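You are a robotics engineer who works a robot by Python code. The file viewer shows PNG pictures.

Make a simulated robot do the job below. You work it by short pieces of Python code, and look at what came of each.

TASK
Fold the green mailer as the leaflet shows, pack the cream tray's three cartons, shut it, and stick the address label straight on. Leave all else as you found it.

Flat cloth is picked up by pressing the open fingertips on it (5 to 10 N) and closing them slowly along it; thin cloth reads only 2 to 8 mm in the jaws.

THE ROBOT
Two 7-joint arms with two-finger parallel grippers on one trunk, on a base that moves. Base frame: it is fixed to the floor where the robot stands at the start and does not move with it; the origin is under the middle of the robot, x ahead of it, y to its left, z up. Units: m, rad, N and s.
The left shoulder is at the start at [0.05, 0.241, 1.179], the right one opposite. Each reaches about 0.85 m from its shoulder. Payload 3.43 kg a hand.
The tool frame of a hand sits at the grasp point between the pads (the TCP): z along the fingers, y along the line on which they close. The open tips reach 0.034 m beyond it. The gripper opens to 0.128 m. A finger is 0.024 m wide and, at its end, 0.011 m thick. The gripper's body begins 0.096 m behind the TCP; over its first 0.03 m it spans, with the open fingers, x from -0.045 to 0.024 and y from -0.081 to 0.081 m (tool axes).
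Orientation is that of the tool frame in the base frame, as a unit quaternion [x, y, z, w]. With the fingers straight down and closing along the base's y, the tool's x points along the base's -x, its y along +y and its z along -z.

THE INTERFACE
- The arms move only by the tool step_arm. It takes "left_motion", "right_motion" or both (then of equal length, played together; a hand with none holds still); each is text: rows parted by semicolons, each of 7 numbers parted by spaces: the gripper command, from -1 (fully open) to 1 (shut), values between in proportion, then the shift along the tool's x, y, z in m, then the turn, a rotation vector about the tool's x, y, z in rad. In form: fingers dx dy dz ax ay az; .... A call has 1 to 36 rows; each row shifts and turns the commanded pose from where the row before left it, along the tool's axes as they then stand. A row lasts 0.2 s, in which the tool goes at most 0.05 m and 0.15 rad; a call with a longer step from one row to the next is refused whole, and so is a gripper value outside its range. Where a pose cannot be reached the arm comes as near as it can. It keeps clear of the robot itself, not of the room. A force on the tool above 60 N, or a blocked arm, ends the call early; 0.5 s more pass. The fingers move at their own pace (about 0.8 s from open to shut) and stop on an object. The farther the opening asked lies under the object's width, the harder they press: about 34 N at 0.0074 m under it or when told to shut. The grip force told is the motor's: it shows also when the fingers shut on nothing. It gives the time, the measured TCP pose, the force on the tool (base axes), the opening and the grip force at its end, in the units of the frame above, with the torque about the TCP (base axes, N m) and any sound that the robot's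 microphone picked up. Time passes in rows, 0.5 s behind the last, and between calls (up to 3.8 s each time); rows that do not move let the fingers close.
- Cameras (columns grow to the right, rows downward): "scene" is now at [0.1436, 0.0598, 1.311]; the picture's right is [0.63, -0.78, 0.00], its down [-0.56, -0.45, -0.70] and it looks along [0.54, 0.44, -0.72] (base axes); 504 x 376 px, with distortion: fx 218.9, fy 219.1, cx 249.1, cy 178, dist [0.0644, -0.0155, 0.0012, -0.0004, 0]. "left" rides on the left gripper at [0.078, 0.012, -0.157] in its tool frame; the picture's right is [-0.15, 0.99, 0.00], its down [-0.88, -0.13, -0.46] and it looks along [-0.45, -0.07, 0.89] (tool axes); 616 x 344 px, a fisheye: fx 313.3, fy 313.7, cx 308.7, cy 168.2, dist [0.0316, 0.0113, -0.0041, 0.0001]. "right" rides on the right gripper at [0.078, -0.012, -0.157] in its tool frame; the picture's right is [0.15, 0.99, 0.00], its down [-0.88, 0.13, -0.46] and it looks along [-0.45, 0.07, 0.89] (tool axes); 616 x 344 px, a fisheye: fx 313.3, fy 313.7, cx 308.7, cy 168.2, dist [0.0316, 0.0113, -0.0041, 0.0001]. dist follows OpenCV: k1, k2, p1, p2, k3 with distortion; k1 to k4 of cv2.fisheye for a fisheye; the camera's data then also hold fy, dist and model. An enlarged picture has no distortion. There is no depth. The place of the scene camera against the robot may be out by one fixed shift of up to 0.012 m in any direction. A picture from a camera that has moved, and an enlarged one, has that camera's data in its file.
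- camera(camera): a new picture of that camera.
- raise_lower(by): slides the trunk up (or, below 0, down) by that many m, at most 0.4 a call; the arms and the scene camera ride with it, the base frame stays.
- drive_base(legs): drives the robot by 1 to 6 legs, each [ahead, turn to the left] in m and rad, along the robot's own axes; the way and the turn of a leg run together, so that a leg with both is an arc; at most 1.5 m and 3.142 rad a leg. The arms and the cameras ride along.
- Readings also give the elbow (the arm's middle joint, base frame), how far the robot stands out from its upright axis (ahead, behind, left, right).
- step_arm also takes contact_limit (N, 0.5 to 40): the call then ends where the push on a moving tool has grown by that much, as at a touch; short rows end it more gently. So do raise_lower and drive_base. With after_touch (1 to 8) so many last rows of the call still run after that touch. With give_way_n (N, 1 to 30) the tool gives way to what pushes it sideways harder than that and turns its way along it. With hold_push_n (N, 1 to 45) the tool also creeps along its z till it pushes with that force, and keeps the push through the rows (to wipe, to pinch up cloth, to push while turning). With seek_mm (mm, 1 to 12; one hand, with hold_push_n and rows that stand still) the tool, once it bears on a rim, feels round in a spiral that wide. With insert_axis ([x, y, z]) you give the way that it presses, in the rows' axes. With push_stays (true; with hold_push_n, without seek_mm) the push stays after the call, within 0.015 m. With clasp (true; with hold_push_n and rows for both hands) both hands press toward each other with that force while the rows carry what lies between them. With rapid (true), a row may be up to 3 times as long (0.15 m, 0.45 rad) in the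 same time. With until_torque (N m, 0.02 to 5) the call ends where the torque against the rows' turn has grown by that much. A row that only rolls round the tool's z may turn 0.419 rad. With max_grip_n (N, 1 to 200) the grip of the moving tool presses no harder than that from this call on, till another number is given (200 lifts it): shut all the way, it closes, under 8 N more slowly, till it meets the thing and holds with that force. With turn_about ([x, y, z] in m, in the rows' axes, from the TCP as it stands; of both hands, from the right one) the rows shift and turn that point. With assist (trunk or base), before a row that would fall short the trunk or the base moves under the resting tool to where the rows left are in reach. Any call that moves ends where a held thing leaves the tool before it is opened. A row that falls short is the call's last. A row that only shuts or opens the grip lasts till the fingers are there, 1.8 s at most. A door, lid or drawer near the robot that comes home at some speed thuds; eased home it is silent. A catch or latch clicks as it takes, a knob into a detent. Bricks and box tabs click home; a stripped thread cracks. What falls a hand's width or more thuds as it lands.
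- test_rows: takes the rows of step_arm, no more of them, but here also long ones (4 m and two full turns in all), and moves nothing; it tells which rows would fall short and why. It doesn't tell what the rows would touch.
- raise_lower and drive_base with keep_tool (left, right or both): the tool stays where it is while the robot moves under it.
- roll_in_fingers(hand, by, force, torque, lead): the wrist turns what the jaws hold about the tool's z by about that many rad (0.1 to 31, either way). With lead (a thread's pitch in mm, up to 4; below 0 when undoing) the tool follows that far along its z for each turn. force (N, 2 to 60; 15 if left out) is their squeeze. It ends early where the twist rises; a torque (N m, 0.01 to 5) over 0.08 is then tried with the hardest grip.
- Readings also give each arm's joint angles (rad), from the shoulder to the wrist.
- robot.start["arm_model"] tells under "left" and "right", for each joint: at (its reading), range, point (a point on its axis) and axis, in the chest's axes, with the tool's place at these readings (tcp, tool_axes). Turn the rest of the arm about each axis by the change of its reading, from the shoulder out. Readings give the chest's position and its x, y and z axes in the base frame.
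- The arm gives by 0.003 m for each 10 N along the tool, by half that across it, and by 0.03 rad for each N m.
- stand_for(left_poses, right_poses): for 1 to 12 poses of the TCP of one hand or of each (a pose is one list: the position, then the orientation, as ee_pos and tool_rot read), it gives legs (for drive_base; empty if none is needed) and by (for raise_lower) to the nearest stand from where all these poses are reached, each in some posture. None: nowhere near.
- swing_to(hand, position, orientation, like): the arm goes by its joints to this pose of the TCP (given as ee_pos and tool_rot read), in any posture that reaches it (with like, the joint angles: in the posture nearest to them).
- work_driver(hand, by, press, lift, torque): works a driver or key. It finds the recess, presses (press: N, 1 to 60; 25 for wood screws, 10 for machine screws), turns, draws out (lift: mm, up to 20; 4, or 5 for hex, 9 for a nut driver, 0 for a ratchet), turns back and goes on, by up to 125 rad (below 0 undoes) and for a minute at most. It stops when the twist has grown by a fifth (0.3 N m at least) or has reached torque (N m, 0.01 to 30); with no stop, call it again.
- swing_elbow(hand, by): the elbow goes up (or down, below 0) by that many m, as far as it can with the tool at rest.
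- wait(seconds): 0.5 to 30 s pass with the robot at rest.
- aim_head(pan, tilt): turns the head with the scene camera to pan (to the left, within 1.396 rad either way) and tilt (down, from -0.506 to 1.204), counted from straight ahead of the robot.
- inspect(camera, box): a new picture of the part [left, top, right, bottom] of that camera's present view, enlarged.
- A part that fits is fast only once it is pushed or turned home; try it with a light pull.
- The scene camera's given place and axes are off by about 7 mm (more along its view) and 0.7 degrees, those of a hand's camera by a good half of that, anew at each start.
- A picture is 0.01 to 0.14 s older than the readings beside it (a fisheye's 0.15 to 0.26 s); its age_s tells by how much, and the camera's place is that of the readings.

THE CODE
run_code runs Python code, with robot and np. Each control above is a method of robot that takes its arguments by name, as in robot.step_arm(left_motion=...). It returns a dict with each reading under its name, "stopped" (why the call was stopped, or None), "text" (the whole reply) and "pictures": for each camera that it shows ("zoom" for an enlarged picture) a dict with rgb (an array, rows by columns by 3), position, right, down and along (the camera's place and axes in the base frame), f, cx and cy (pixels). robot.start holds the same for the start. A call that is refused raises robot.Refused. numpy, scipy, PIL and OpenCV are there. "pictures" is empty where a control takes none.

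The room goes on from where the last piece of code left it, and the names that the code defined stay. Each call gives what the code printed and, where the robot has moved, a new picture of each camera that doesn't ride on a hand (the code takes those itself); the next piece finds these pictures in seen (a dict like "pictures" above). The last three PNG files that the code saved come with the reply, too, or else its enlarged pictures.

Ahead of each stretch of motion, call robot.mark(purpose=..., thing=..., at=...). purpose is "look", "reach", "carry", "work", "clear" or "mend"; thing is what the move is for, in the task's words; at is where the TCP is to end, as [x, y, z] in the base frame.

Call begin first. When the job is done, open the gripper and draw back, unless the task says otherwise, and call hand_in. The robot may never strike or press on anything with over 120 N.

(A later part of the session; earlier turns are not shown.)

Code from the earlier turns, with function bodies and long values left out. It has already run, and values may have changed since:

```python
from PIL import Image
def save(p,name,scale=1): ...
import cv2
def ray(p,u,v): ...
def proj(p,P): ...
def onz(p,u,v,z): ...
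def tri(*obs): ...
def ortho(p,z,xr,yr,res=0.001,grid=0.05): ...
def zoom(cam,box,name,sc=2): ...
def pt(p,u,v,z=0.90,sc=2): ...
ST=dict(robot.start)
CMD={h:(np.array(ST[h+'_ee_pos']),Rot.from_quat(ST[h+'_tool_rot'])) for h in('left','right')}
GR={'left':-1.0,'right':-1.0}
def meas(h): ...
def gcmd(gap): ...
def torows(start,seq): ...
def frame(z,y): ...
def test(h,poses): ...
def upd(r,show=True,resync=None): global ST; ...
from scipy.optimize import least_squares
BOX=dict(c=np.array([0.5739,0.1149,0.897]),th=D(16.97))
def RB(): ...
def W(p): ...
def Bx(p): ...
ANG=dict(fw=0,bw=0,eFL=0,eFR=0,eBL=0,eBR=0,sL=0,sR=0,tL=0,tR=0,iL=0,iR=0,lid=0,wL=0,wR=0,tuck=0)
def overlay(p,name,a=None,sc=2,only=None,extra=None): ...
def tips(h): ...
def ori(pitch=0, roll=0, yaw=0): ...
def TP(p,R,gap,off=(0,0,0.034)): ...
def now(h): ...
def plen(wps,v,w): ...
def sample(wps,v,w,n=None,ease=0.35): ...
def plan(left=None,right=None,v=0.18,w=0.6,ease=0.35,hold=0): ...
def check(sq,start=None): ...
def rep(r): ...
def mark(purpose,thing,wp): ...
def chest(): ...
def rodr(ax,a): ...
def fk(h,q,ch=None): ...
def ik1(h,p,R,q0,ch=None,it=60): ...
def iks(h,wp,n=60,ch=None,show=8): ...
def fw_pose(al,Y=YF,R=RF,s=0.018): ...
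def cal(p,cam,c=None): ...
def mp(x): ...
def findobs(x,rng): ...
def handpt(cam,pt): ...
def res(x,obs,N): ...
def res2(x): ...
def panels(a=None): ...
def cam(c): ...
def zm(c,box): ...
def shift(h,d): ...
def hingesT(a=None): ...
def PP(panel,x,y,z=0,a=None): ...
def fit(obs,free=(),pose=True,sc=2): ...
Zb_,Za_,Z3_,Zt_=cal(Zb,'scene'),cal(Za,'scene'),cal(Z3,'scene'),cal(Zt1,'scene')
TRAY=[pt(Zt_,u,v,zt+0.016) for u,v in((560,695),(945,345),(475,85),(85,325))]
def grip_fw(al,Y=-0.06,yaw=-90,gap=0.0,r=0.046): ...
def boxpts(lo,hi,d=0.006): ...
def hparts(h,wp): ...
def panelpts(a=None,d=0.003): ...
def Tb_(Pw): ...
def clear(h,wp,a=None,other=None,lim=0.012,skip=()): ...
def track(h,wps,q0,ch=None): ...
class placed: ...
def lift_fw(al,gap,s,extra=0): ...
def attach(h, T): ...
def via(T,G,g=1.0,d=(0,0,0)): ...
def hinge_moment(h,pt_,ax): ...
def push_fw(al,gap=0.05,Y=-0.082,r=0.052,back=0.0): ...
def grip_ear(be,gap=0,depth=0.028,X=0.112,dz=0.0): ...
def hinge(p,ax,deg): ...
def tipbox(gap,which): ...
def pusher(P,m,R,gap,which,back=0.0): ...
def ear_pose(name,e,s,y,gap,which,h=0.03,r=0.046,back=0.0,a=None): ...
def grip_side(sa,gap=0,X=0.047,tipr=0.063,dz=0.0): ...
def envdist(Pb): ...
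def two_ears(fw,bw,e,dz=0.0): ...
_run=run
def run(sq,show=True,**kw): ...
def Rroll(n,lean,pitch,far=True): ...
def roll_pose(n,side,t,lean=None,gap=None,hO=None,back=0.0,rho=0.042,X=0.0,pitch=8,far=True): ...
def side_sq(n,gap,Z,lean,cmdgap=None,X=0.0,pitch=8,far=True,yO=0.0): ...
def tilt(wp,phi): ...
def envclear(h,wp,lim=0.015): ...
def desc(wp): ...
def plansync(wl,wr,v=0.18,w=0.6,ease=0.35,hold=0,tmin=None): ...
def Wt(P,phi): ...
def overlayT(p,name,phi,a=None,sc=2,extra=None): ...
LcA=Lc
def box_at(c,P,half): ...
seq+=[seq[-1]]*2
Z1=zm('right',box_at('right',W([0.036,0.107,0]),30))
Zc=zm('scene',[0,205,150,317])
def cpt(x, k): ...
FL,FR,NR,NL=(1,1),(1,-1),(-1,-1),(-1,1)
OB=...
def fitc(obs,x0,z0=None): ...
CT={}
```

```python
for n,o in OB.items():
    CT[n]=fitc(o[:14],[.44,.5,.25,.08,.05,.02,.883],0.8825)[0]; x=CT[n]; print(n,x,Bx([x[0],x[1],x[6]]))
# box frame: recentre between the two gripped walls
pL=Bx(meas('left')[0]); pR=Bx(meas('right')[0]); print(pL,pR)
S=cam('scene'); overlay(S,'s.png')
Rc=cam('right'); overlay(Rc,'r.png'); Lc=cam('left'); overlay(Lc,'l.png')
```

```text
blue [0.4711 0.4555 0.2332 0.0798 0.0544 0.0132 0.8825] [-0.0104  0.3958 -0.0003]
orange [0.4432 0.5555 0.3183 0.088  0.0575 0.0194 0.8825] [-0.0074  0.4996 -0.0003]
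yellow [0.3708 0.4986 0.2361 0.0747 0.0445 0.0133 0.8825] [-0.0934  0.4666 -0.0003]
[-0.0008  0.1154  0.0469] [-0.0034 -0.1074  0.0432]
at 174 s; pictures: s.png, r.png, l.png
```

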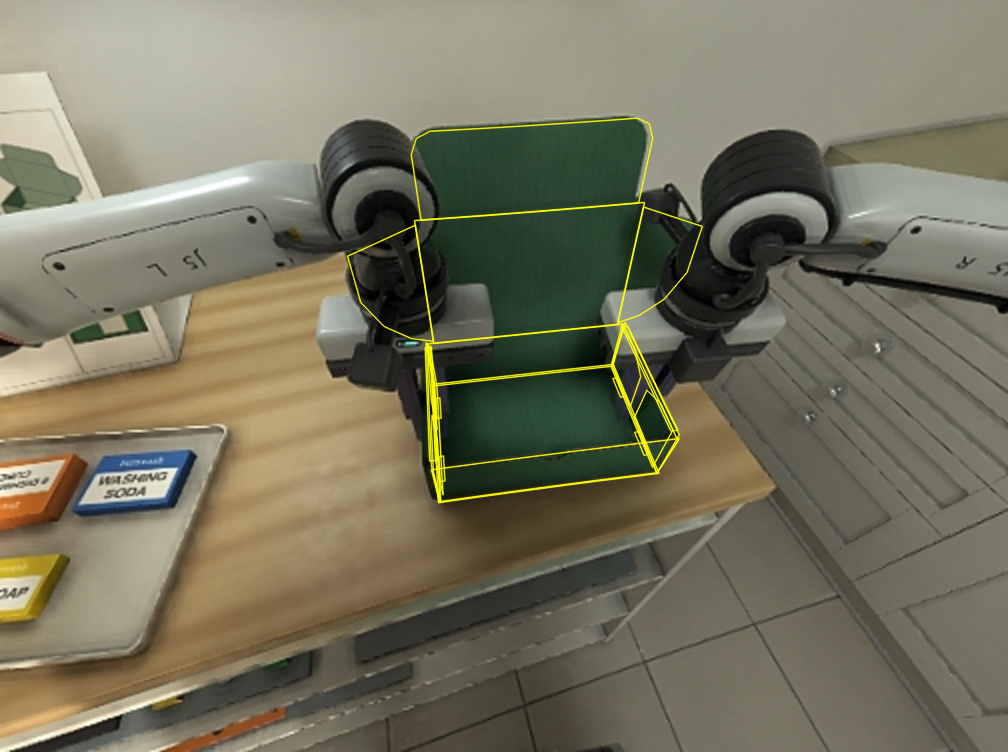

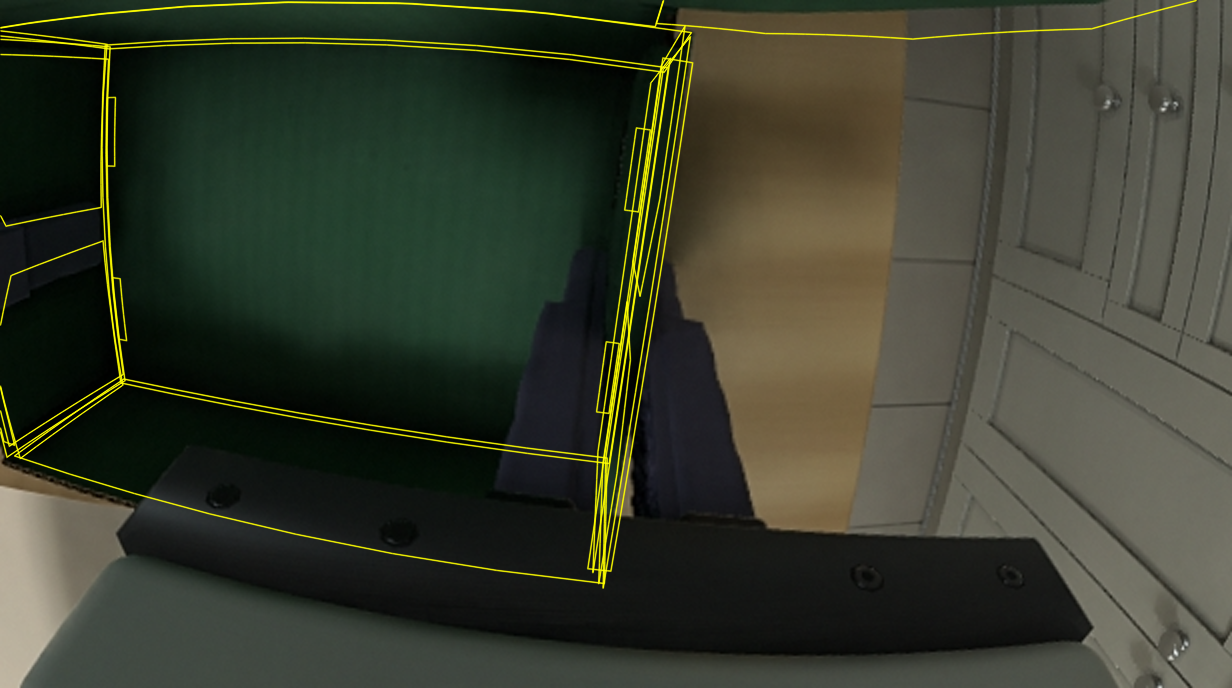

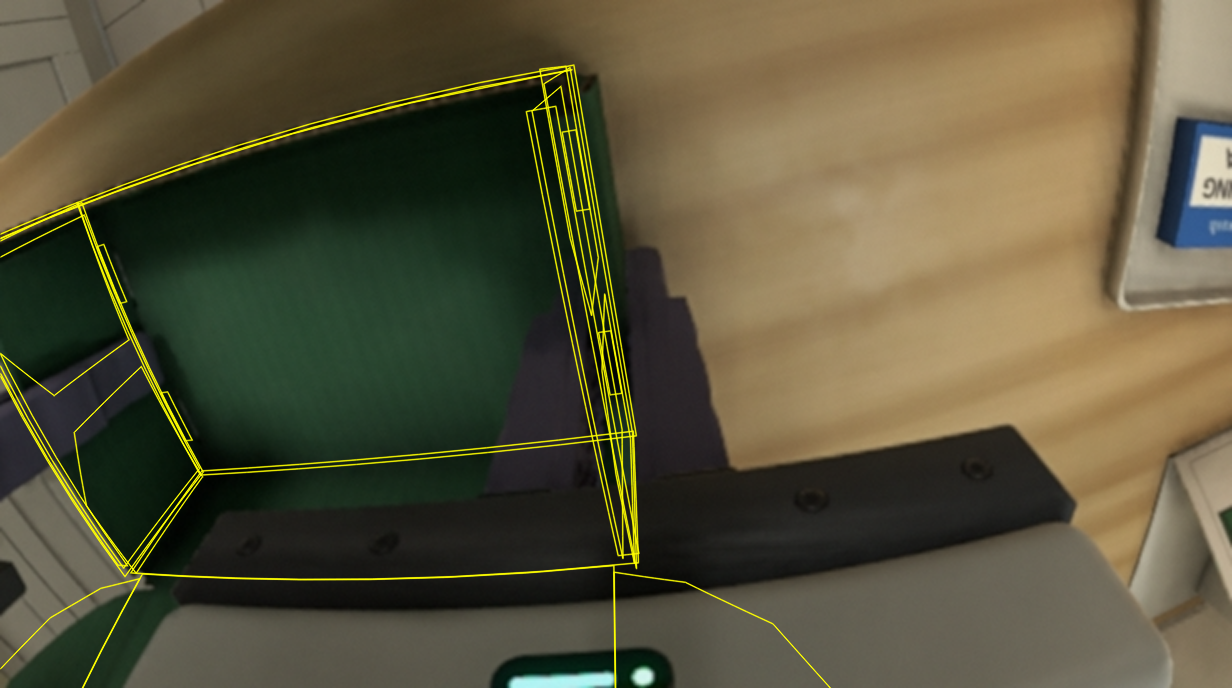

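```python
BOX['c']=W([0.001,0.004,0])
def cbox(n): x=CT[n]; return Bx([x[0],x[1],x[6]]),np.degrees(x[2]-BOX['th'])
co,yo=cbox('orange'); print(co,yo,[Bx(np.r_[t[:2],0.897]) for t in TRAY])
mL=meas('left'); mR=meas('right')
def off(m,d,gap): return (m[0]+RB().apply(d),m[1],gcmd(gap))
rel={'left':[(CMD['left'][0]+RB().apply([0,0.001,0.006]),CMD['left'][1],GR['left']),off(mL,[0,0,0],0.026),off(mL,[0,0,0.001],0.026),off(mL,[0,0,0.003],0.026)],
     'right':[now('right'),off(mR,[0,0,0.001],0.026),off(mR,[0,0,0.002],0.026),off(mR,[-0.001,0,0.004],0.026)]}
hov=TP(co+[0,0,0.062],ori(0,0,yo),0.096)
wl=[off(mL,[0,0,0.05],0.026),TP([0,0.113,0.092],ori(0,0,0),0.03),TP([-0.003,0.17,0.125],ori(0,0,0),0.05),TP([-0.006,0.40,0.115],ori(0,0,yo),0.096),hov]
wr=[off(mR,[-0.008,0,0.05],0.026),TP([-0.015,-0.113,0.092],ori(8,0,180),0.026),TP([-0.015,-0.16,0.125],ori(6,-5,-165),0.02),TP([0.0,-0.235,0.14],ori(2,-18,-118),0.012),TP([0.02,-0.255,0.14],ori(0,-22,-100),0.012)]
sv=(dict(CMD),dict(GR))
for h in rel: CMD[h]=rel[h][-1][:2]; GR[h]=rel[h][-1][2]
s2=plansync(wl,wr,v=0.2,w=0.7)
CMD.update(sv[0]); GR.update(sv[1])
sq={h:rel[h]+s2[h] for h in rel}
print(len(sq['left']),check(sq))
for i in range(3,len(sq['left'])):
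    print(i,desc(sq['left'][i])[:30],clear('left',sq['left'][i],lim=0.008),'|',desc(sq['right'][i])[:30],clear('right',sq['right'][i],lim=0.008))
```

```text
[-0.0084  0.4956 -0.0003] 1.0293962538703703 [array([-0.159 ,  0.335 ,  0.0142]), array([0.0365, 0.3226, 0.0142]), array([0.0505, 0.558 , 0.0142]), array([-0.1436,  0.5694,  0.0142])]
19 every row is in reach
3 tip [-0.0016  0.1111  0.0159]  ['f--tL 7', 'f--iL 7'] | tip [-0.0003 -0.1113  0.0136]  ['cam-lid 7', 'cam-tuck 7', 'f--tR 7', 'f--iR 7']
4 tip [-0.0016  0.1111  0.0328]  ['f--tL 7', 'f--iL 8'] | tip [-0.0024 -0.1111  0.0294]  ['f--tR 7', 'f--iR 8']
5 tip [-0.0016  0.1112  0.0663]  ['f--tL 8', 'f--iL 8'] | tip [-0.0081 -0.1114  0.0632]  ['f--tR 7', 'f--iR 8']
6 tip [0.0001 0.1145 0.0964] z [ [] | tip [-0.0154 -0.1146  0.0964]  []
7 tip [-0.0012  0.1387  0.1166]  [] | tip [-0.0159 -0.1371  0.1155]  []
8 tip [-0.0031  0.1719  0.125 ]  [] | tip [-0.0149 -0.161   0.1253]  []
9 tip [-0.004   0.2037  0.1247]  [] | tip [-0.013  -0.1761  0.1293]  []
10 tip [-0.0045  0.2386  0.124 ]  [] | tip [-0.0114 -0.1898  0.1327]  []
11 tip [-0.0048  0.2753  0.1228]  [] | tip [-0.0097 -0.2022  0.1354]  []
12 tip [-0.0051  0.3129  0.1211]  [] | tip [-0.0078 -0.2132  0.1375]  []
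13 tip [-0.0053  0.3501  0.119 ]  [] | tip [-0.0052 -0.223   0.139 ]  []
14 tip [-0.0057  0.3859  0.1163]  [] | tip [-0.0017 -0.2317  0.1398]  []
15 tip [-0.0064  0.4196  0.1105]  [] | tip [ 0.0032 -0.2395  0.1401]  []
16 tip [-0.0072  0.4522  0.0934]  [] | tip [ 0.0097 -0.2467  0.1403]  []
17 tip [-0.008   0.4819  0.072 ]  [] | tip [ 0.0166 -0.2526  0.1402]  []
18 tip [-0.0084  0.4956  0.0617]  [] | tip [ 0.02  -0.255  0.14 ] z [ []
at 174 s; pictures: scene
```

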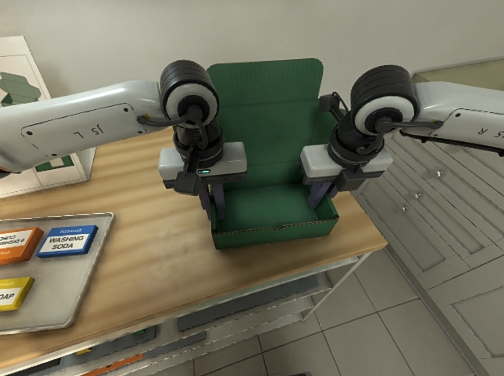

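```python
mark('reach','orange carton on the cream tray',hov)
r=run(sq)
def carton_edges(x):
    E=[]
    for t in(0,1):
        c=[cpt(x,k+(t,)) for k in(FL,FR,NR,NL)]; E+=[(c[i],c[(i+1)%4]) for i in range(4)]
    return E
def ovc(p,name,sc=2,extra=()):
    im=cv2.resize(np.ascontiguousarray(p['rgb']),None,fx=sc,fy=sc,interpolation=cv2.INTER_CUBIC)
    for n,x in CT.items():
        for a_,b_ in carton_edges(x)[4:]:
            uv=(proj(p,np.linspace(a_,b_,6))+0.5)*sc-0.5
            if np.isfinite(uv).all(): cv2.polylines(im,[np.int32(np.clip(uv,-5000,5000)*16)],False,(0,255,0),1,cv2.LINE_AA,4)
    for q in extra:
        uv=(proj(p,q)[0]+0.5)*sc-0.5
        if np.isfinite(uv).all(): cv2.circle(im,tuple(np.int32(uv)),3,(255,0,0),-1)
    Image.fromarray(im).save(name)
Lc=cam('left'); LcB=Lc; ovc(Lc,'l.png',extra=tips('left')+[t-[0,0,0.059] for t in tips('left')]); S=cam('scene'); overlay(S,'s.png')
```

```text
t 178.0 stopped: None ["left joints allow a turn about the tool's z of: [0.349, -5.585]", "right joints allow a turn about the tool's z of: [3.84, -2.094]"]
  left tip [-0.007   0.4954  0.0624] err [ 0.0016 -0.0001  0.0007] 0.005 F [ 0.3  0.4 -0.2] T [ 0.02 -0.04 -0.02] gap 0.0963 grip 0.0 q [1.503, 1.34, -1.384, 1.827, -1.552, 1.695, -2.634]
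  right tip [ 0.0189 -0.2543  0.138 ] err [-0.0013  0.0006 -0.002 ] 0.006 F [-0.2  0.1 -0.8] T [ 0.02 -0.02  0.01] gap 0.0122 grip 0.0 q [1.419, 1.222, -1.087, 1.639, -1.243, 1.744, -0.911]
  chest [0.1718, 0.0377, 1.1812]
at 178 s; pictures: scene, l.png, s.png
```

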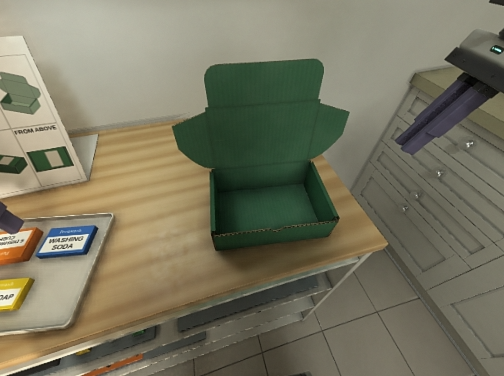

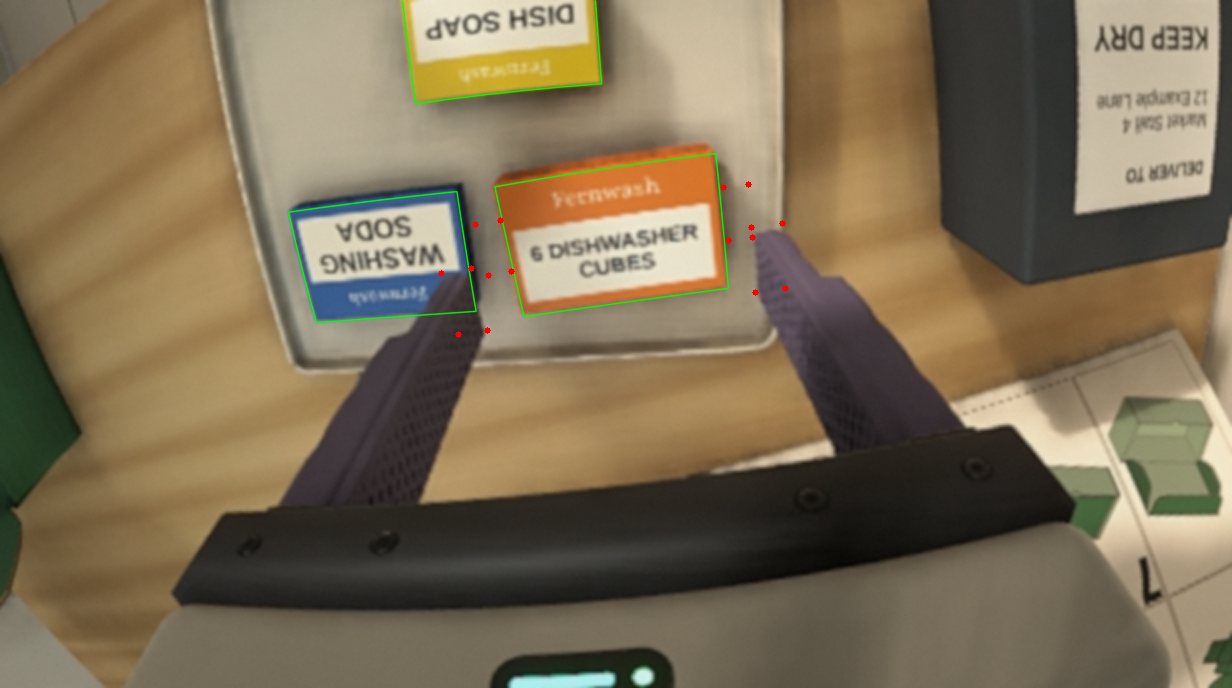

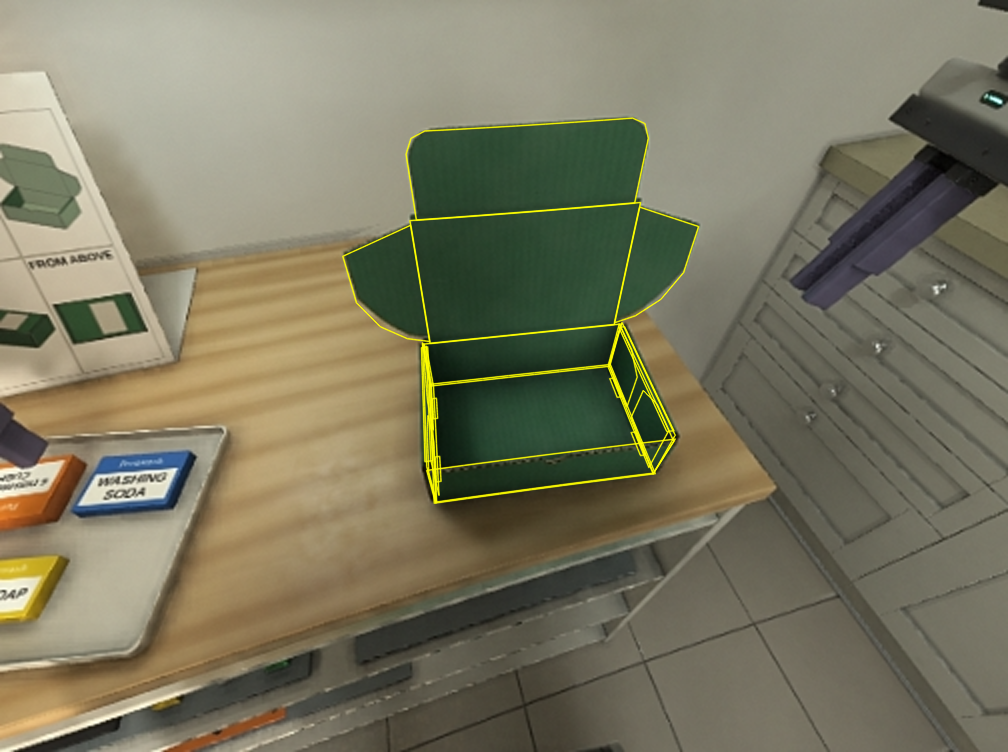

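```python
Zlab1=zm('left',[450,0,616,166]); save(Zlab1,'z.png',1.5)
g0=TP(co+[-0.001,0,0.0035],ori(0,0,yo),0.096)
sq=plan(left=[g0],v=0.10)
g1=(g0[0],g0[1],gcmd(0.0838)); sq['left']+=[g1]*3
mark('reach','orange carton on the cream tray',g0)
r=run(sq)
Lc=cam('left'); ovc(Lc,'l.png')
```

```text
t 180.5 stopped: None ["left joints allow a turn about the tool's z of: [0.349, -5.585]"]
  left tip [-0.0089  0.4962  0.0038] err [0.0006 0.0006 0.0006] 0.004 F [ 1.3 -0.5 -0.4] T [ 0.   -0.02  0.01] gap 0.0875 grip 16.9 q [1.386, 1.347, -1.435, 1.836, -1.621, 1.541, -2.635]
  right tip [ 0.019  -0.2538  0.1381] err [-0.0012  0.0011 -0.0019] 0.008 F [-0.  -0.1  0. ] T [-0.04  0.    0.  ] gap 0.0122 grip 0.1 q [1.419, 1.222, -1.087, 1.641, -1.244, 1.742, -0.908]
  chest [0.1718, 0.0377, 1.1812]
at 181 s; pictures: scene, z.png, l.png
```

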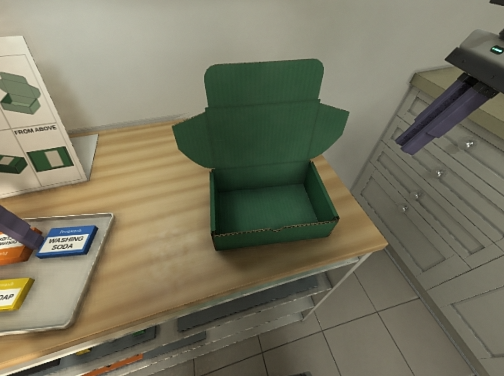

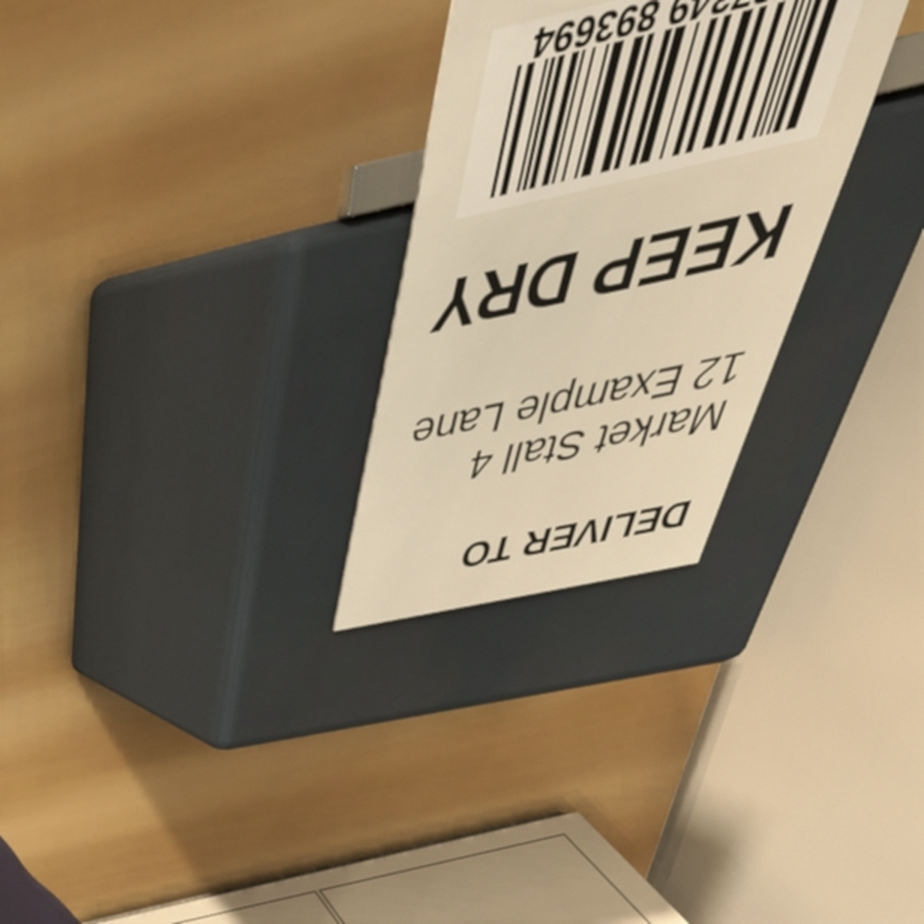

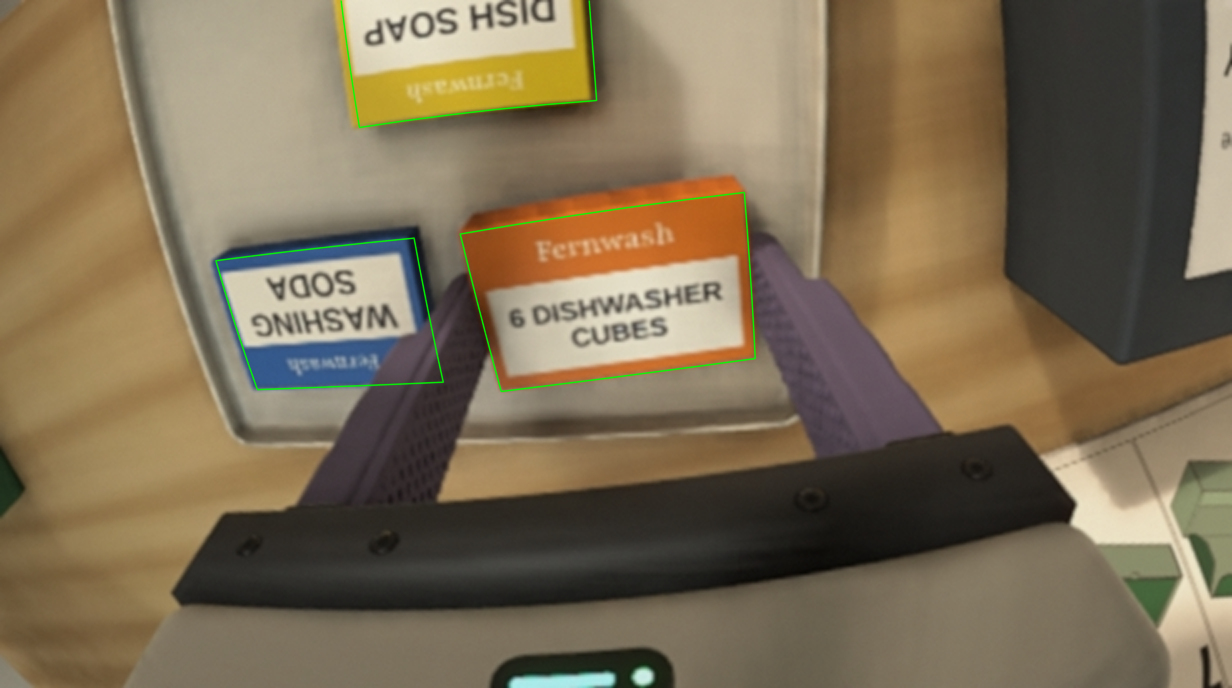

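```python
G=0.0838
po=[0.026,-0.029]
wl=[TP(co+[-0.001,0,0.04],ori(0,0,yo),G),TP([-0.006,0.44,0.10],ori(0,0,yo),G),TP([0.0,0.20,0.118],ori(0,0,0),G),TP([0.012,0.035,0.112],ori(0,0,0),G),TP([0.022,-0.026,0.07],ori(0,0,0),G),TP(po+[0.012],ori(0,0,0),G)]
sq=plan(left=wl,v=0.2)
print(len(sq['left']),check(sq))
for q in sq['left'][8:]: print(desc(q)[:30],clear('left',q,other=now('right'),lim=0.012))
```

```text
19 every row is in reach
tip [-0.0019  0.2505  0.1173]  []
tip [-0.0005  0.2119  0.118 ]  []
tip [0.0013 0.1745 0.1179] z [ []
tip [0.0034 0.1363 0.1172] z [ []
tip [0.0059 0.0983 0.1159] z [ []
tip [0.0091 0.0618 0.114 ] z [ []
tip [0.0129 0.0274 0.1107] z [ []
tip [ 0.0182 -0.0102  0.0919]  []
tip [ 0.0228 -0.0266  0.0642]  []
tip [ 0.0256 -0.0287  0.0306]  []
tip [ 0.026 -0.029  0.012] z [ ['body-lid 12', 'body-wR 12']
at 181 s; pictures: scene
```

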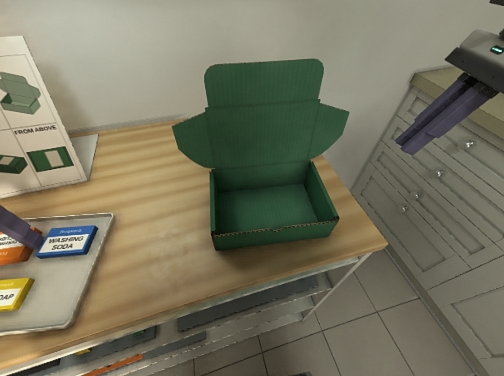

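```python
fin=TP(po+[0.0038],ori(0,0,0),G)
sq['left']+=[TP(po+[0.0065],ori(0,0,0),G),fin]
mark('carry','orange carton into the green mailer',fin)
r=run(sq)
Lc=cam('left'); overlay(Lc,'l.png')
```

```text
t 185.2 stopped: None ["left joints allow a turn about the tool's z of: [1.047, -4.887]"]
  left tip [ 0.0247 -0.0299  0.0044] err [-0.0013 -0.0009  0.0006] 0.007 F [ 0.7 -0.5 -1.1] T [ 0.    0.01 -0.03] gap 0.0875 grip 17.0 q [1.52, -0.14, -1.571, 1.187, -1.618, 1.557, -1.817]
  right tip [ 0.019  -0.2539  0.138 ] err [-0.0012  0.001  -0.002 ] 0.007 F [0.5 1.1 0.2] T [-0.01 -0.02  0.  ] gap 0.0122 grip 0.1 q [1.433, 1.22, -1.096, 1.639, -1.239, 1.745, -0.906]
  chest [0.1736, 0.0376, 1.1785]
at 185 s; pictures: scene, l.png
```

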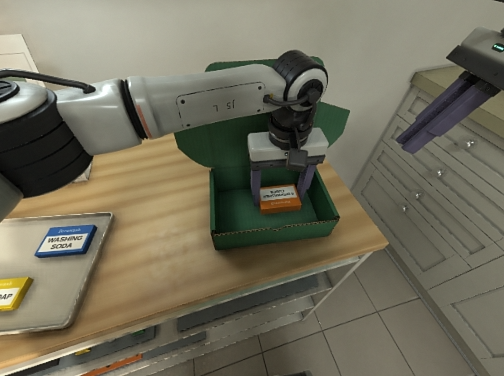

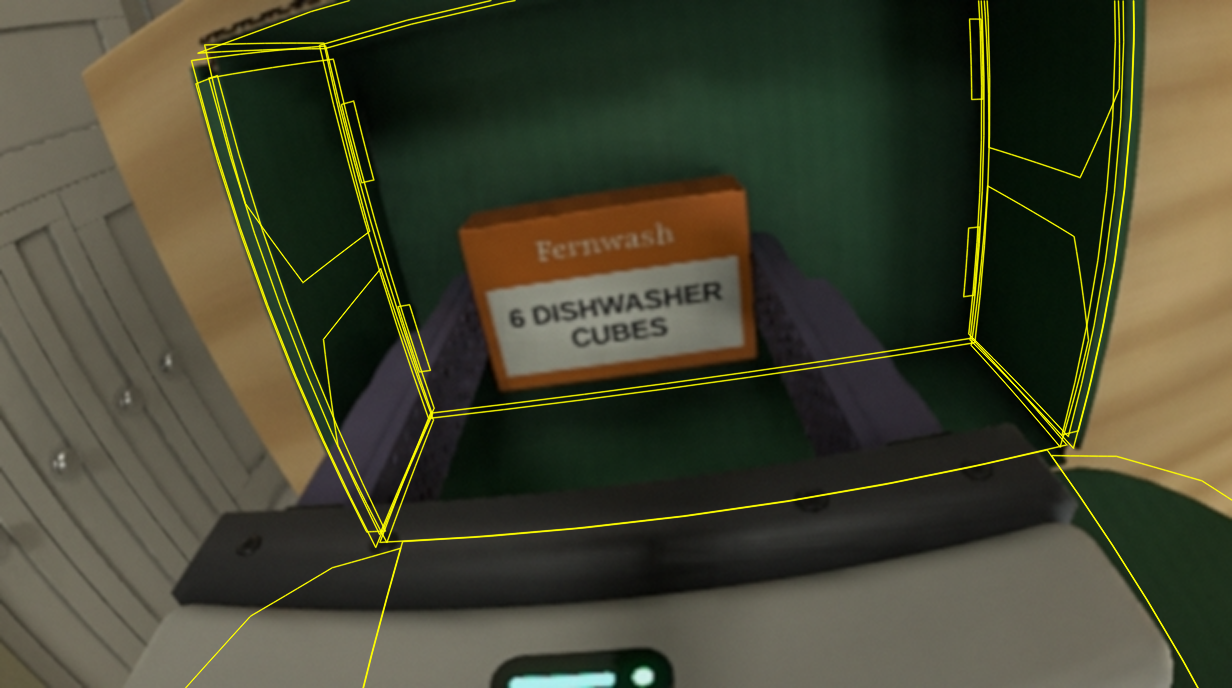

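```python
LcC=Lc; Zw1=zm('left',[490,190,616,290]); 
cy,yy=cbox('yellow'); print(cy,yy)
rel=[TP(po+[0.0028],ori(0,0,0),G),TP(po+[0.0028],ori(0,0,0),0.097),TP(po+[0.003],ori(0,0,0),0.097),TP(po+[0.005],ori(0,0,0),0.097)]
g0=TP(cy+[-0.001,-0.0005,0.003],ori(0,0,yy),0.090)
wl=[TP([0.024,-0.028,0.045],ori(0,0,0),0.097),TP([0.012,0.0,0.098],ori(0,0,0),0.097),TP([-0.02,0.15,0.112],ori(0,0,yy/2),0.094),TP([-0.08,0.40,0.095],ori(0,0,yy),0.090),TP(cy+[-0.001,-0.002,0.04],ori(0,0,yy),0.090),TP(cy+[-0.001,-0.0005,0.010],ori(0,0,yy),0.090)]
def chain(h,pre,wps,**k):
    sv=(CMD[h],GR[h])
    if pre: CMD[h]=pre[-1][:2]; GR[h]=pre[-1][2]
    s=plan(**{h:wps},**k)[h]; CMD[h],GR[h]=sv
    return list(pre)+s
sq={'left':chain('left',rel,wl,v=0.2)+[g0]+[(g0[0],g0[1],gcmd(0.0705))]*3}
print(len(sq['left']),check(sq))
for q in sq['left'][3:]:
    c_=clear('left',q,lim=0.009,skip=('cartons',))
    if c_: print(desc(q)[:30],c_)
save(Zw1,'z.png',1.5)
```

```text
[-0.0944  0.4626 -0.0003] -3.6813680954902104
26 every row is in reach
tip [ 0.026 -0.029  0.005] z [ ['f+-base 6', 'f+-table 7', 'f--base 6', 'f--table 7']
tip [-0.0954  0.4621  0.0097]  ['f+-tray 0', 'f--tray 0']
tip [-0.0954  0.4621  0.0027]  ['f+-table 5', 'f+-tray 0', 'f--table 5', 'f--tray 0']
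tip [-0.0954  0.4621  0.0027]  ['f+-table 5', 'f+-tray 0', 'f--table 5', 'f--tray 0']
tip [-0.0954  0.4621  0.0027]  ['f+-table 5', 'f+-tray 0', 'f--table 5', 'f--tray 0']
tip [-0.0954  0.4621  0.0027]  ['f+-table 5', 'f+-tray 0', 'f--table 5', 'f--tray 0']
at 185 s; pictures: scene, z.png
```

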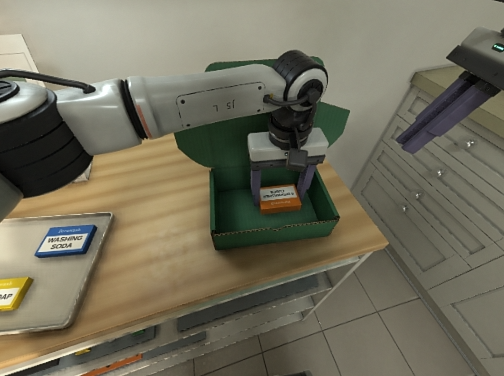

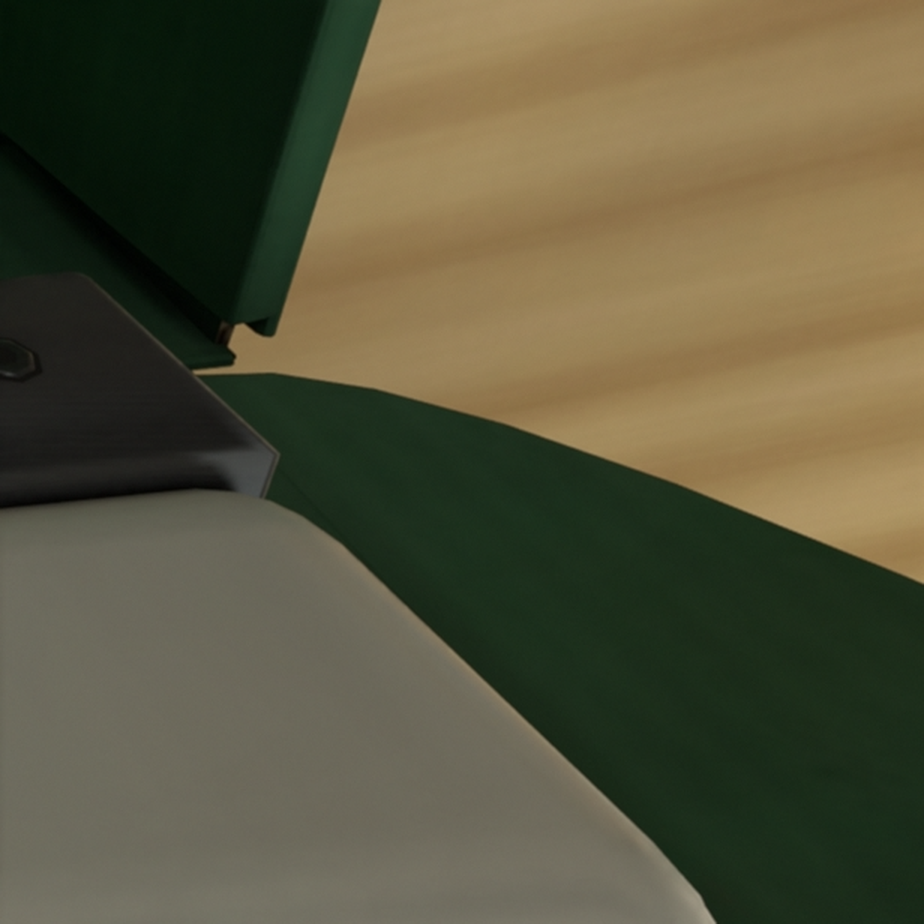

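```python
mark('reach','yellow carton on the cream tray',g0)
r=run(sq)
Lc=cam('left'); LcD=Lc; ovc(Lc,'l.png')
```

```text
t 191.7 stopped: None ["left joints allow a turn about the tool's z of: [0.349, -5.411]"]
  left tip [-0.0948  0.4634  0.0045] err [0.0007 0.0014 0.0018] 0.005 F [-0.1  0.3 -0.2] T [0.   0.01 0.02] gap 0.0747 grip 16.2 q [1.361, 1.553, -1.436, 2.206, -1.613, 1.513, -2.55]
  right tip [ 0.019  -0.2538  0.1381] err [-0.0012  0.0011 -0.0019] 0.008 F [-0.8 -0.6 -0.5] T [-0.03 -0.01  0.  ] gap 0.0122 grip 0.0 q [1.435, 1.22, -1.096, 1.637, -1.239, 1.747, -0.906]
  chest [0.1735, 0.0376, 1.1781]
at 192 s; pictures: scene, l.png
```

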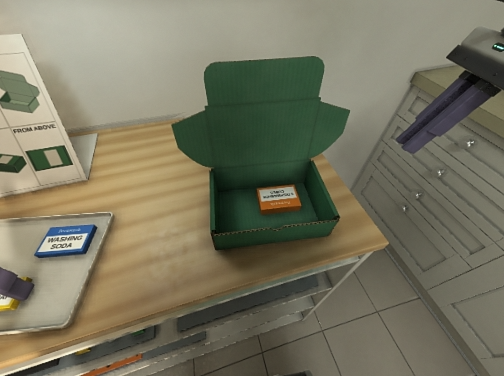

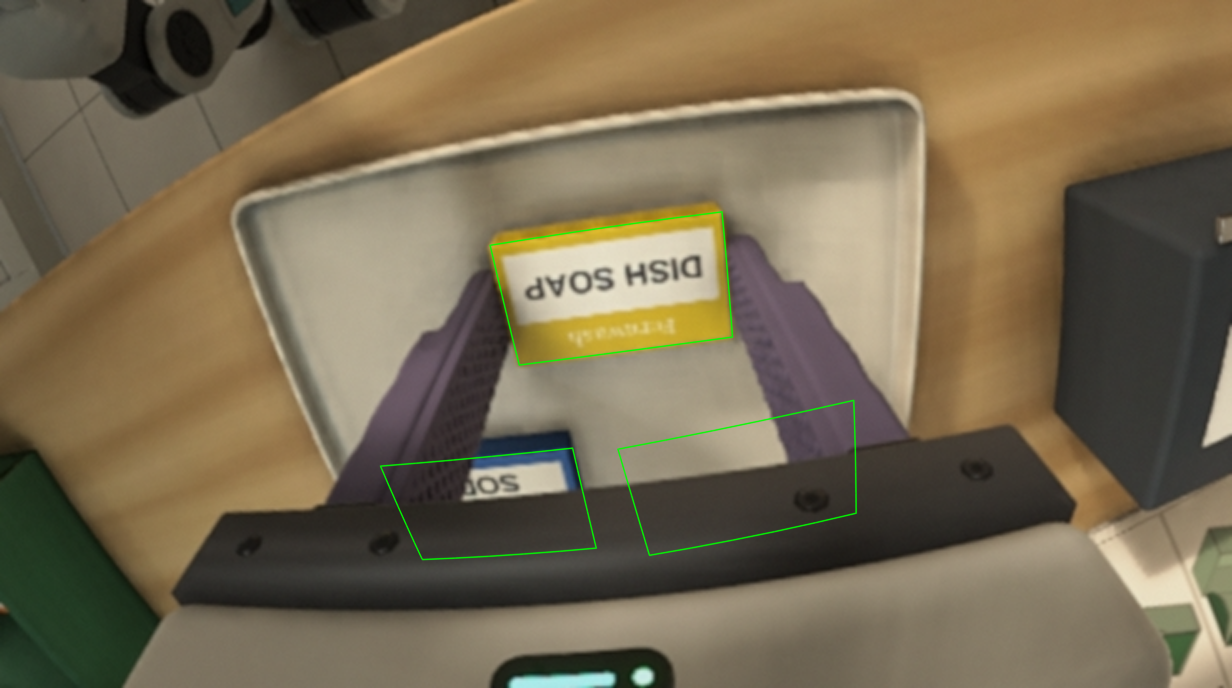

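```python
G=0.0705; py=[-0.032,-0.029]
wl=[TP(cy+[-0.001,-0.001,0.04],ori(0,0,yy),G),TP([-0.085,0.41,0.098],ori(0,0,yy),G),TP([-0.05,0.20,0.115],ori(0,0,-1),G),TP([-0.034,0.035,0.11],ori(0,0,0),G),TP([-0.032,-0.026,0.068],ori(0,0,0),G),TP(py+[0.013],ori(0,0,0),G)]
sq=plan(left=wl,v=0.2); fin=TP(py+[0.0040],ori(0,0,0),G); sq['left']+=[TP(py+[0.007],ori(0,0,0),G),fin]
t_=check(sq); print(t_); assert 'every row' in t_
mark('carry','yellow carton into the green mailer',fin)
r=run(sq); assert not r['stopped']
LcE=cam('left'); save(LcE,'a.png',2)
cb,yb=cbox('blue'); print(cb,yb)
assert abs(ST['left_finger_gap']-0.0747)<0.002
rel=[TP(py+[0.0036],ori(0,0,0),0.086),TP(py+[0.0036],ori(0,0,0),0.086),TP(py+[0.006],ori(0,0,0),0.086)]
g0=TP(cb+[-0.001,0,0.0025],ori(0,0,yb),0.092)
wl=[TP([-0.032,-0.028,0.045],ori(0,0,0),0.086),TP([-0.03,0.005,0.098],ori(0,0,0),0.086),TP([-0.022,0.15,0.112],ori(0,0,yb/2),0.092),TP([-0.014,0.34,0.095],ori(0,0,yb),0.092),TP(cb+[-0.001,-0.001,0.04],ori(0,0,yb),0.092),TP(cb+[-0.001,0,0.010],ori(0,0,yb),0.092)]
sq={'left':chain('left',rel,wl,v=0.2)+[g0]+[(g0[0],g0[1],gcmd(0.0757))]*3}
t_=check(sq); print(t_); assert 'every row' in t_
mark('reach','blue carton on the cream tray',g0)
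r=run(sq)
Lc=cam('left'); LcF=Lc; ovc(Lc,'l.png'); S=cam('scene'); overlay(S,'s.png')
```

```text
every row is in reach
t 196.1 stopped: None ["left joints allow a turn about the tool's z of: [1.396, -4.538]"]
  left tip [-0.0339 -0.03    0.006 ] err [-0.0016 -0.0009  0.002 ] 0.008 F [ 0.1  0.8 -0.6] T [-0.02  0.02 -0.02] gap 0.0747 grip 16.5 q [1.515, -0.098, -1.587, 1.428, -1.616, 1.552, -1.616]
  right tip [ 0.019  -0.2539  0.138 ] err [-0.0012  0.001  -0.002 ] 0.008 F [-0.8 -0.4  0. ] T [ 0.02  0.04 -0.01] gap 0.0122 grip 0.1 q [1.431, 1.223, -1.105, 1.641, -1.239, 1.737, -0.909]
  chest [0.1719, 0.0377, 1.1797]
[-0.0114  0.3918 -0.0003] -3.8481164407628836
every row is in reach
t 202.0 stopped: None ["left joints allow a turn about the tool's z of: [0.524, -5.411]"]
  left tip [-0.0123  0.3919  0.0025] err [0.0001 0.0002 0.0003] 0.003 F [ 0.2 -1.2  0.6] T [-0.01 -0.02  0.  ] gap 0.0795 grip 16.8 q [1.372, 1.164, -1.422, 1.988, -1.656, 1.571, -2.388]
  right tip [ 0.019  -0.2538  0.1381] err [-0.0012  0.0011 -0.0019] 0.008 F [ 0.1 -0.9  0. ] T [ 0.01  0.04 -0.01] gap 0.0122 grip 0.0 q [1.429, 1.225, -1.107, 1.642, -1.241, 1.733, -0.911]
  chest [0.1719, 0.0368, 1.1816]
at 202 s; pictures: scene, a.png, l.png, s.png
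```

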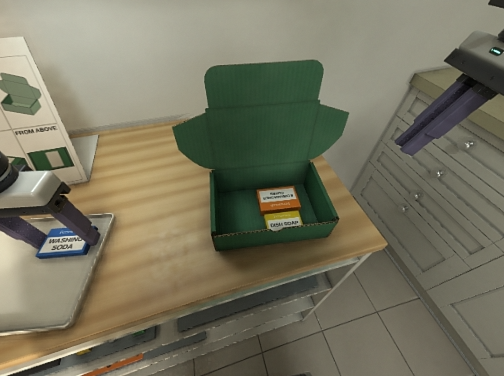

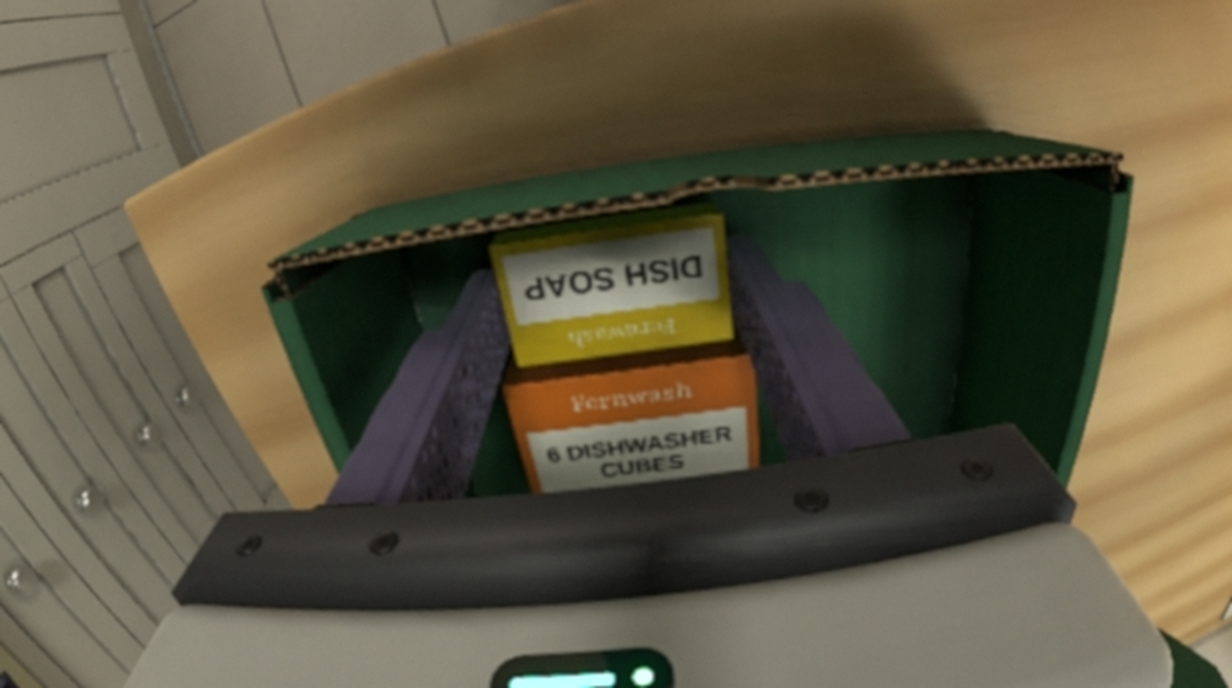

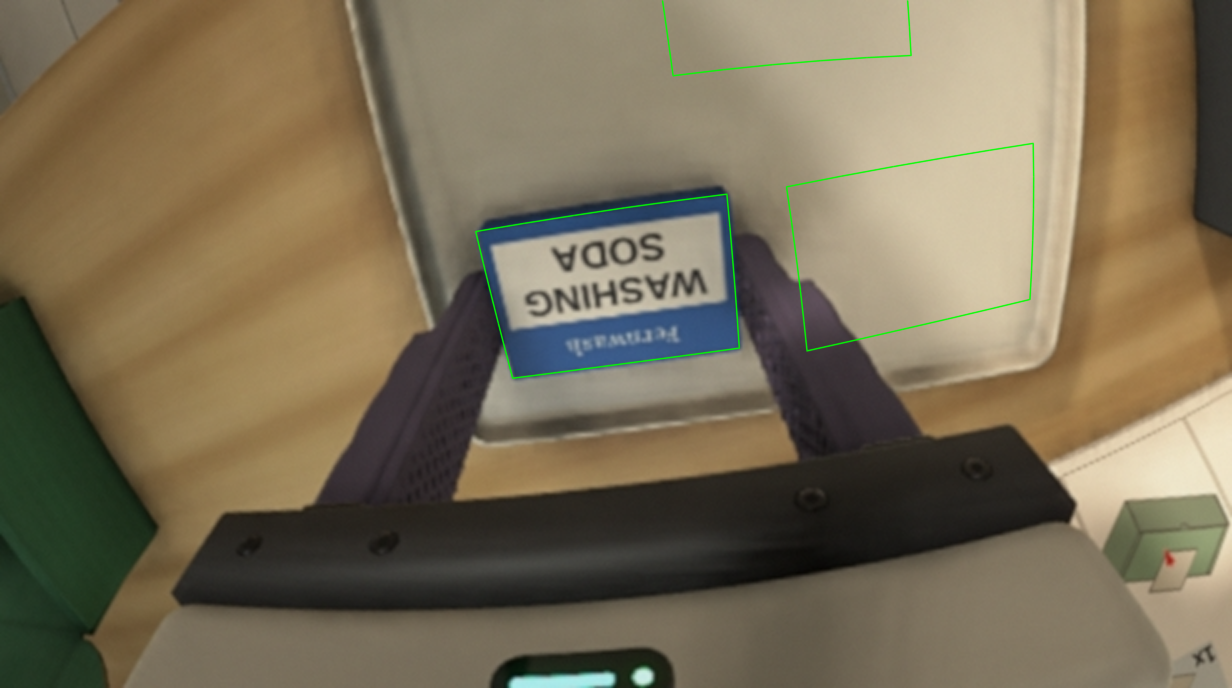

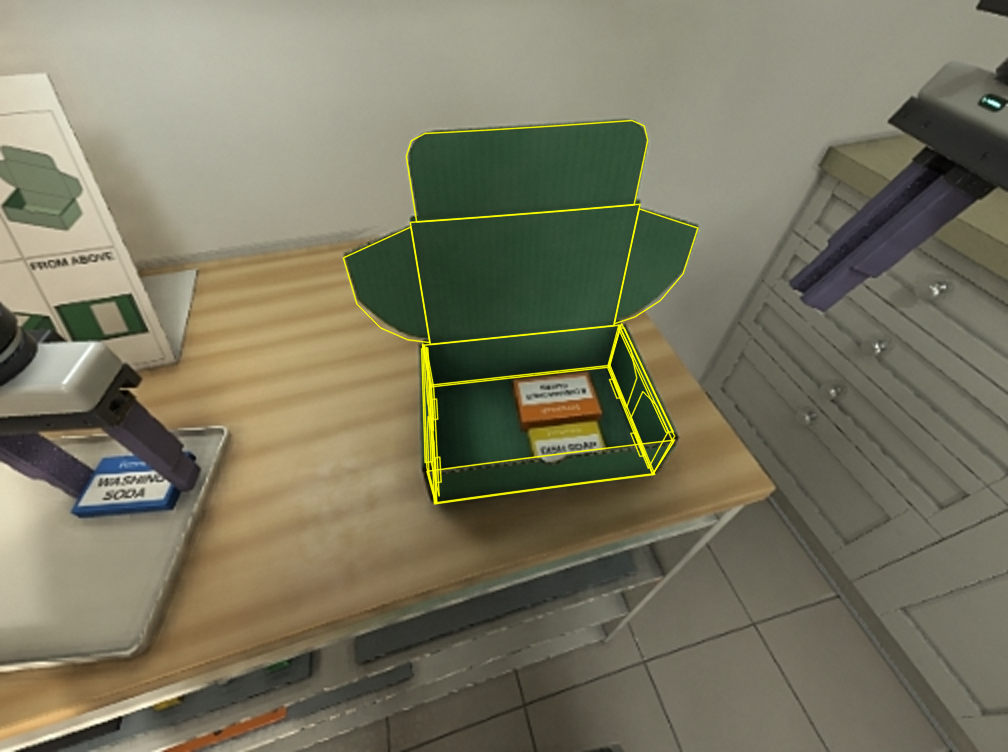

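```python
ZwL=zm('scene',[160,95,270,195]); ZwR=zm('scene',[262,90,372,190]); RcP=cam('right')
overlay(ZwL,'a.png',only=('wL','lid','tuck','bw','tL','sL')); overlay(ZwR,'b.png',only=('wR','lid','tuck','bw','tR','sR')); overlay(RcP,'r.png',only=('wL','wR','lid','tuck','bw','tR','sR','fw'))
```

```text
at 202 s; pictures: a.png, b.png, r.png
```

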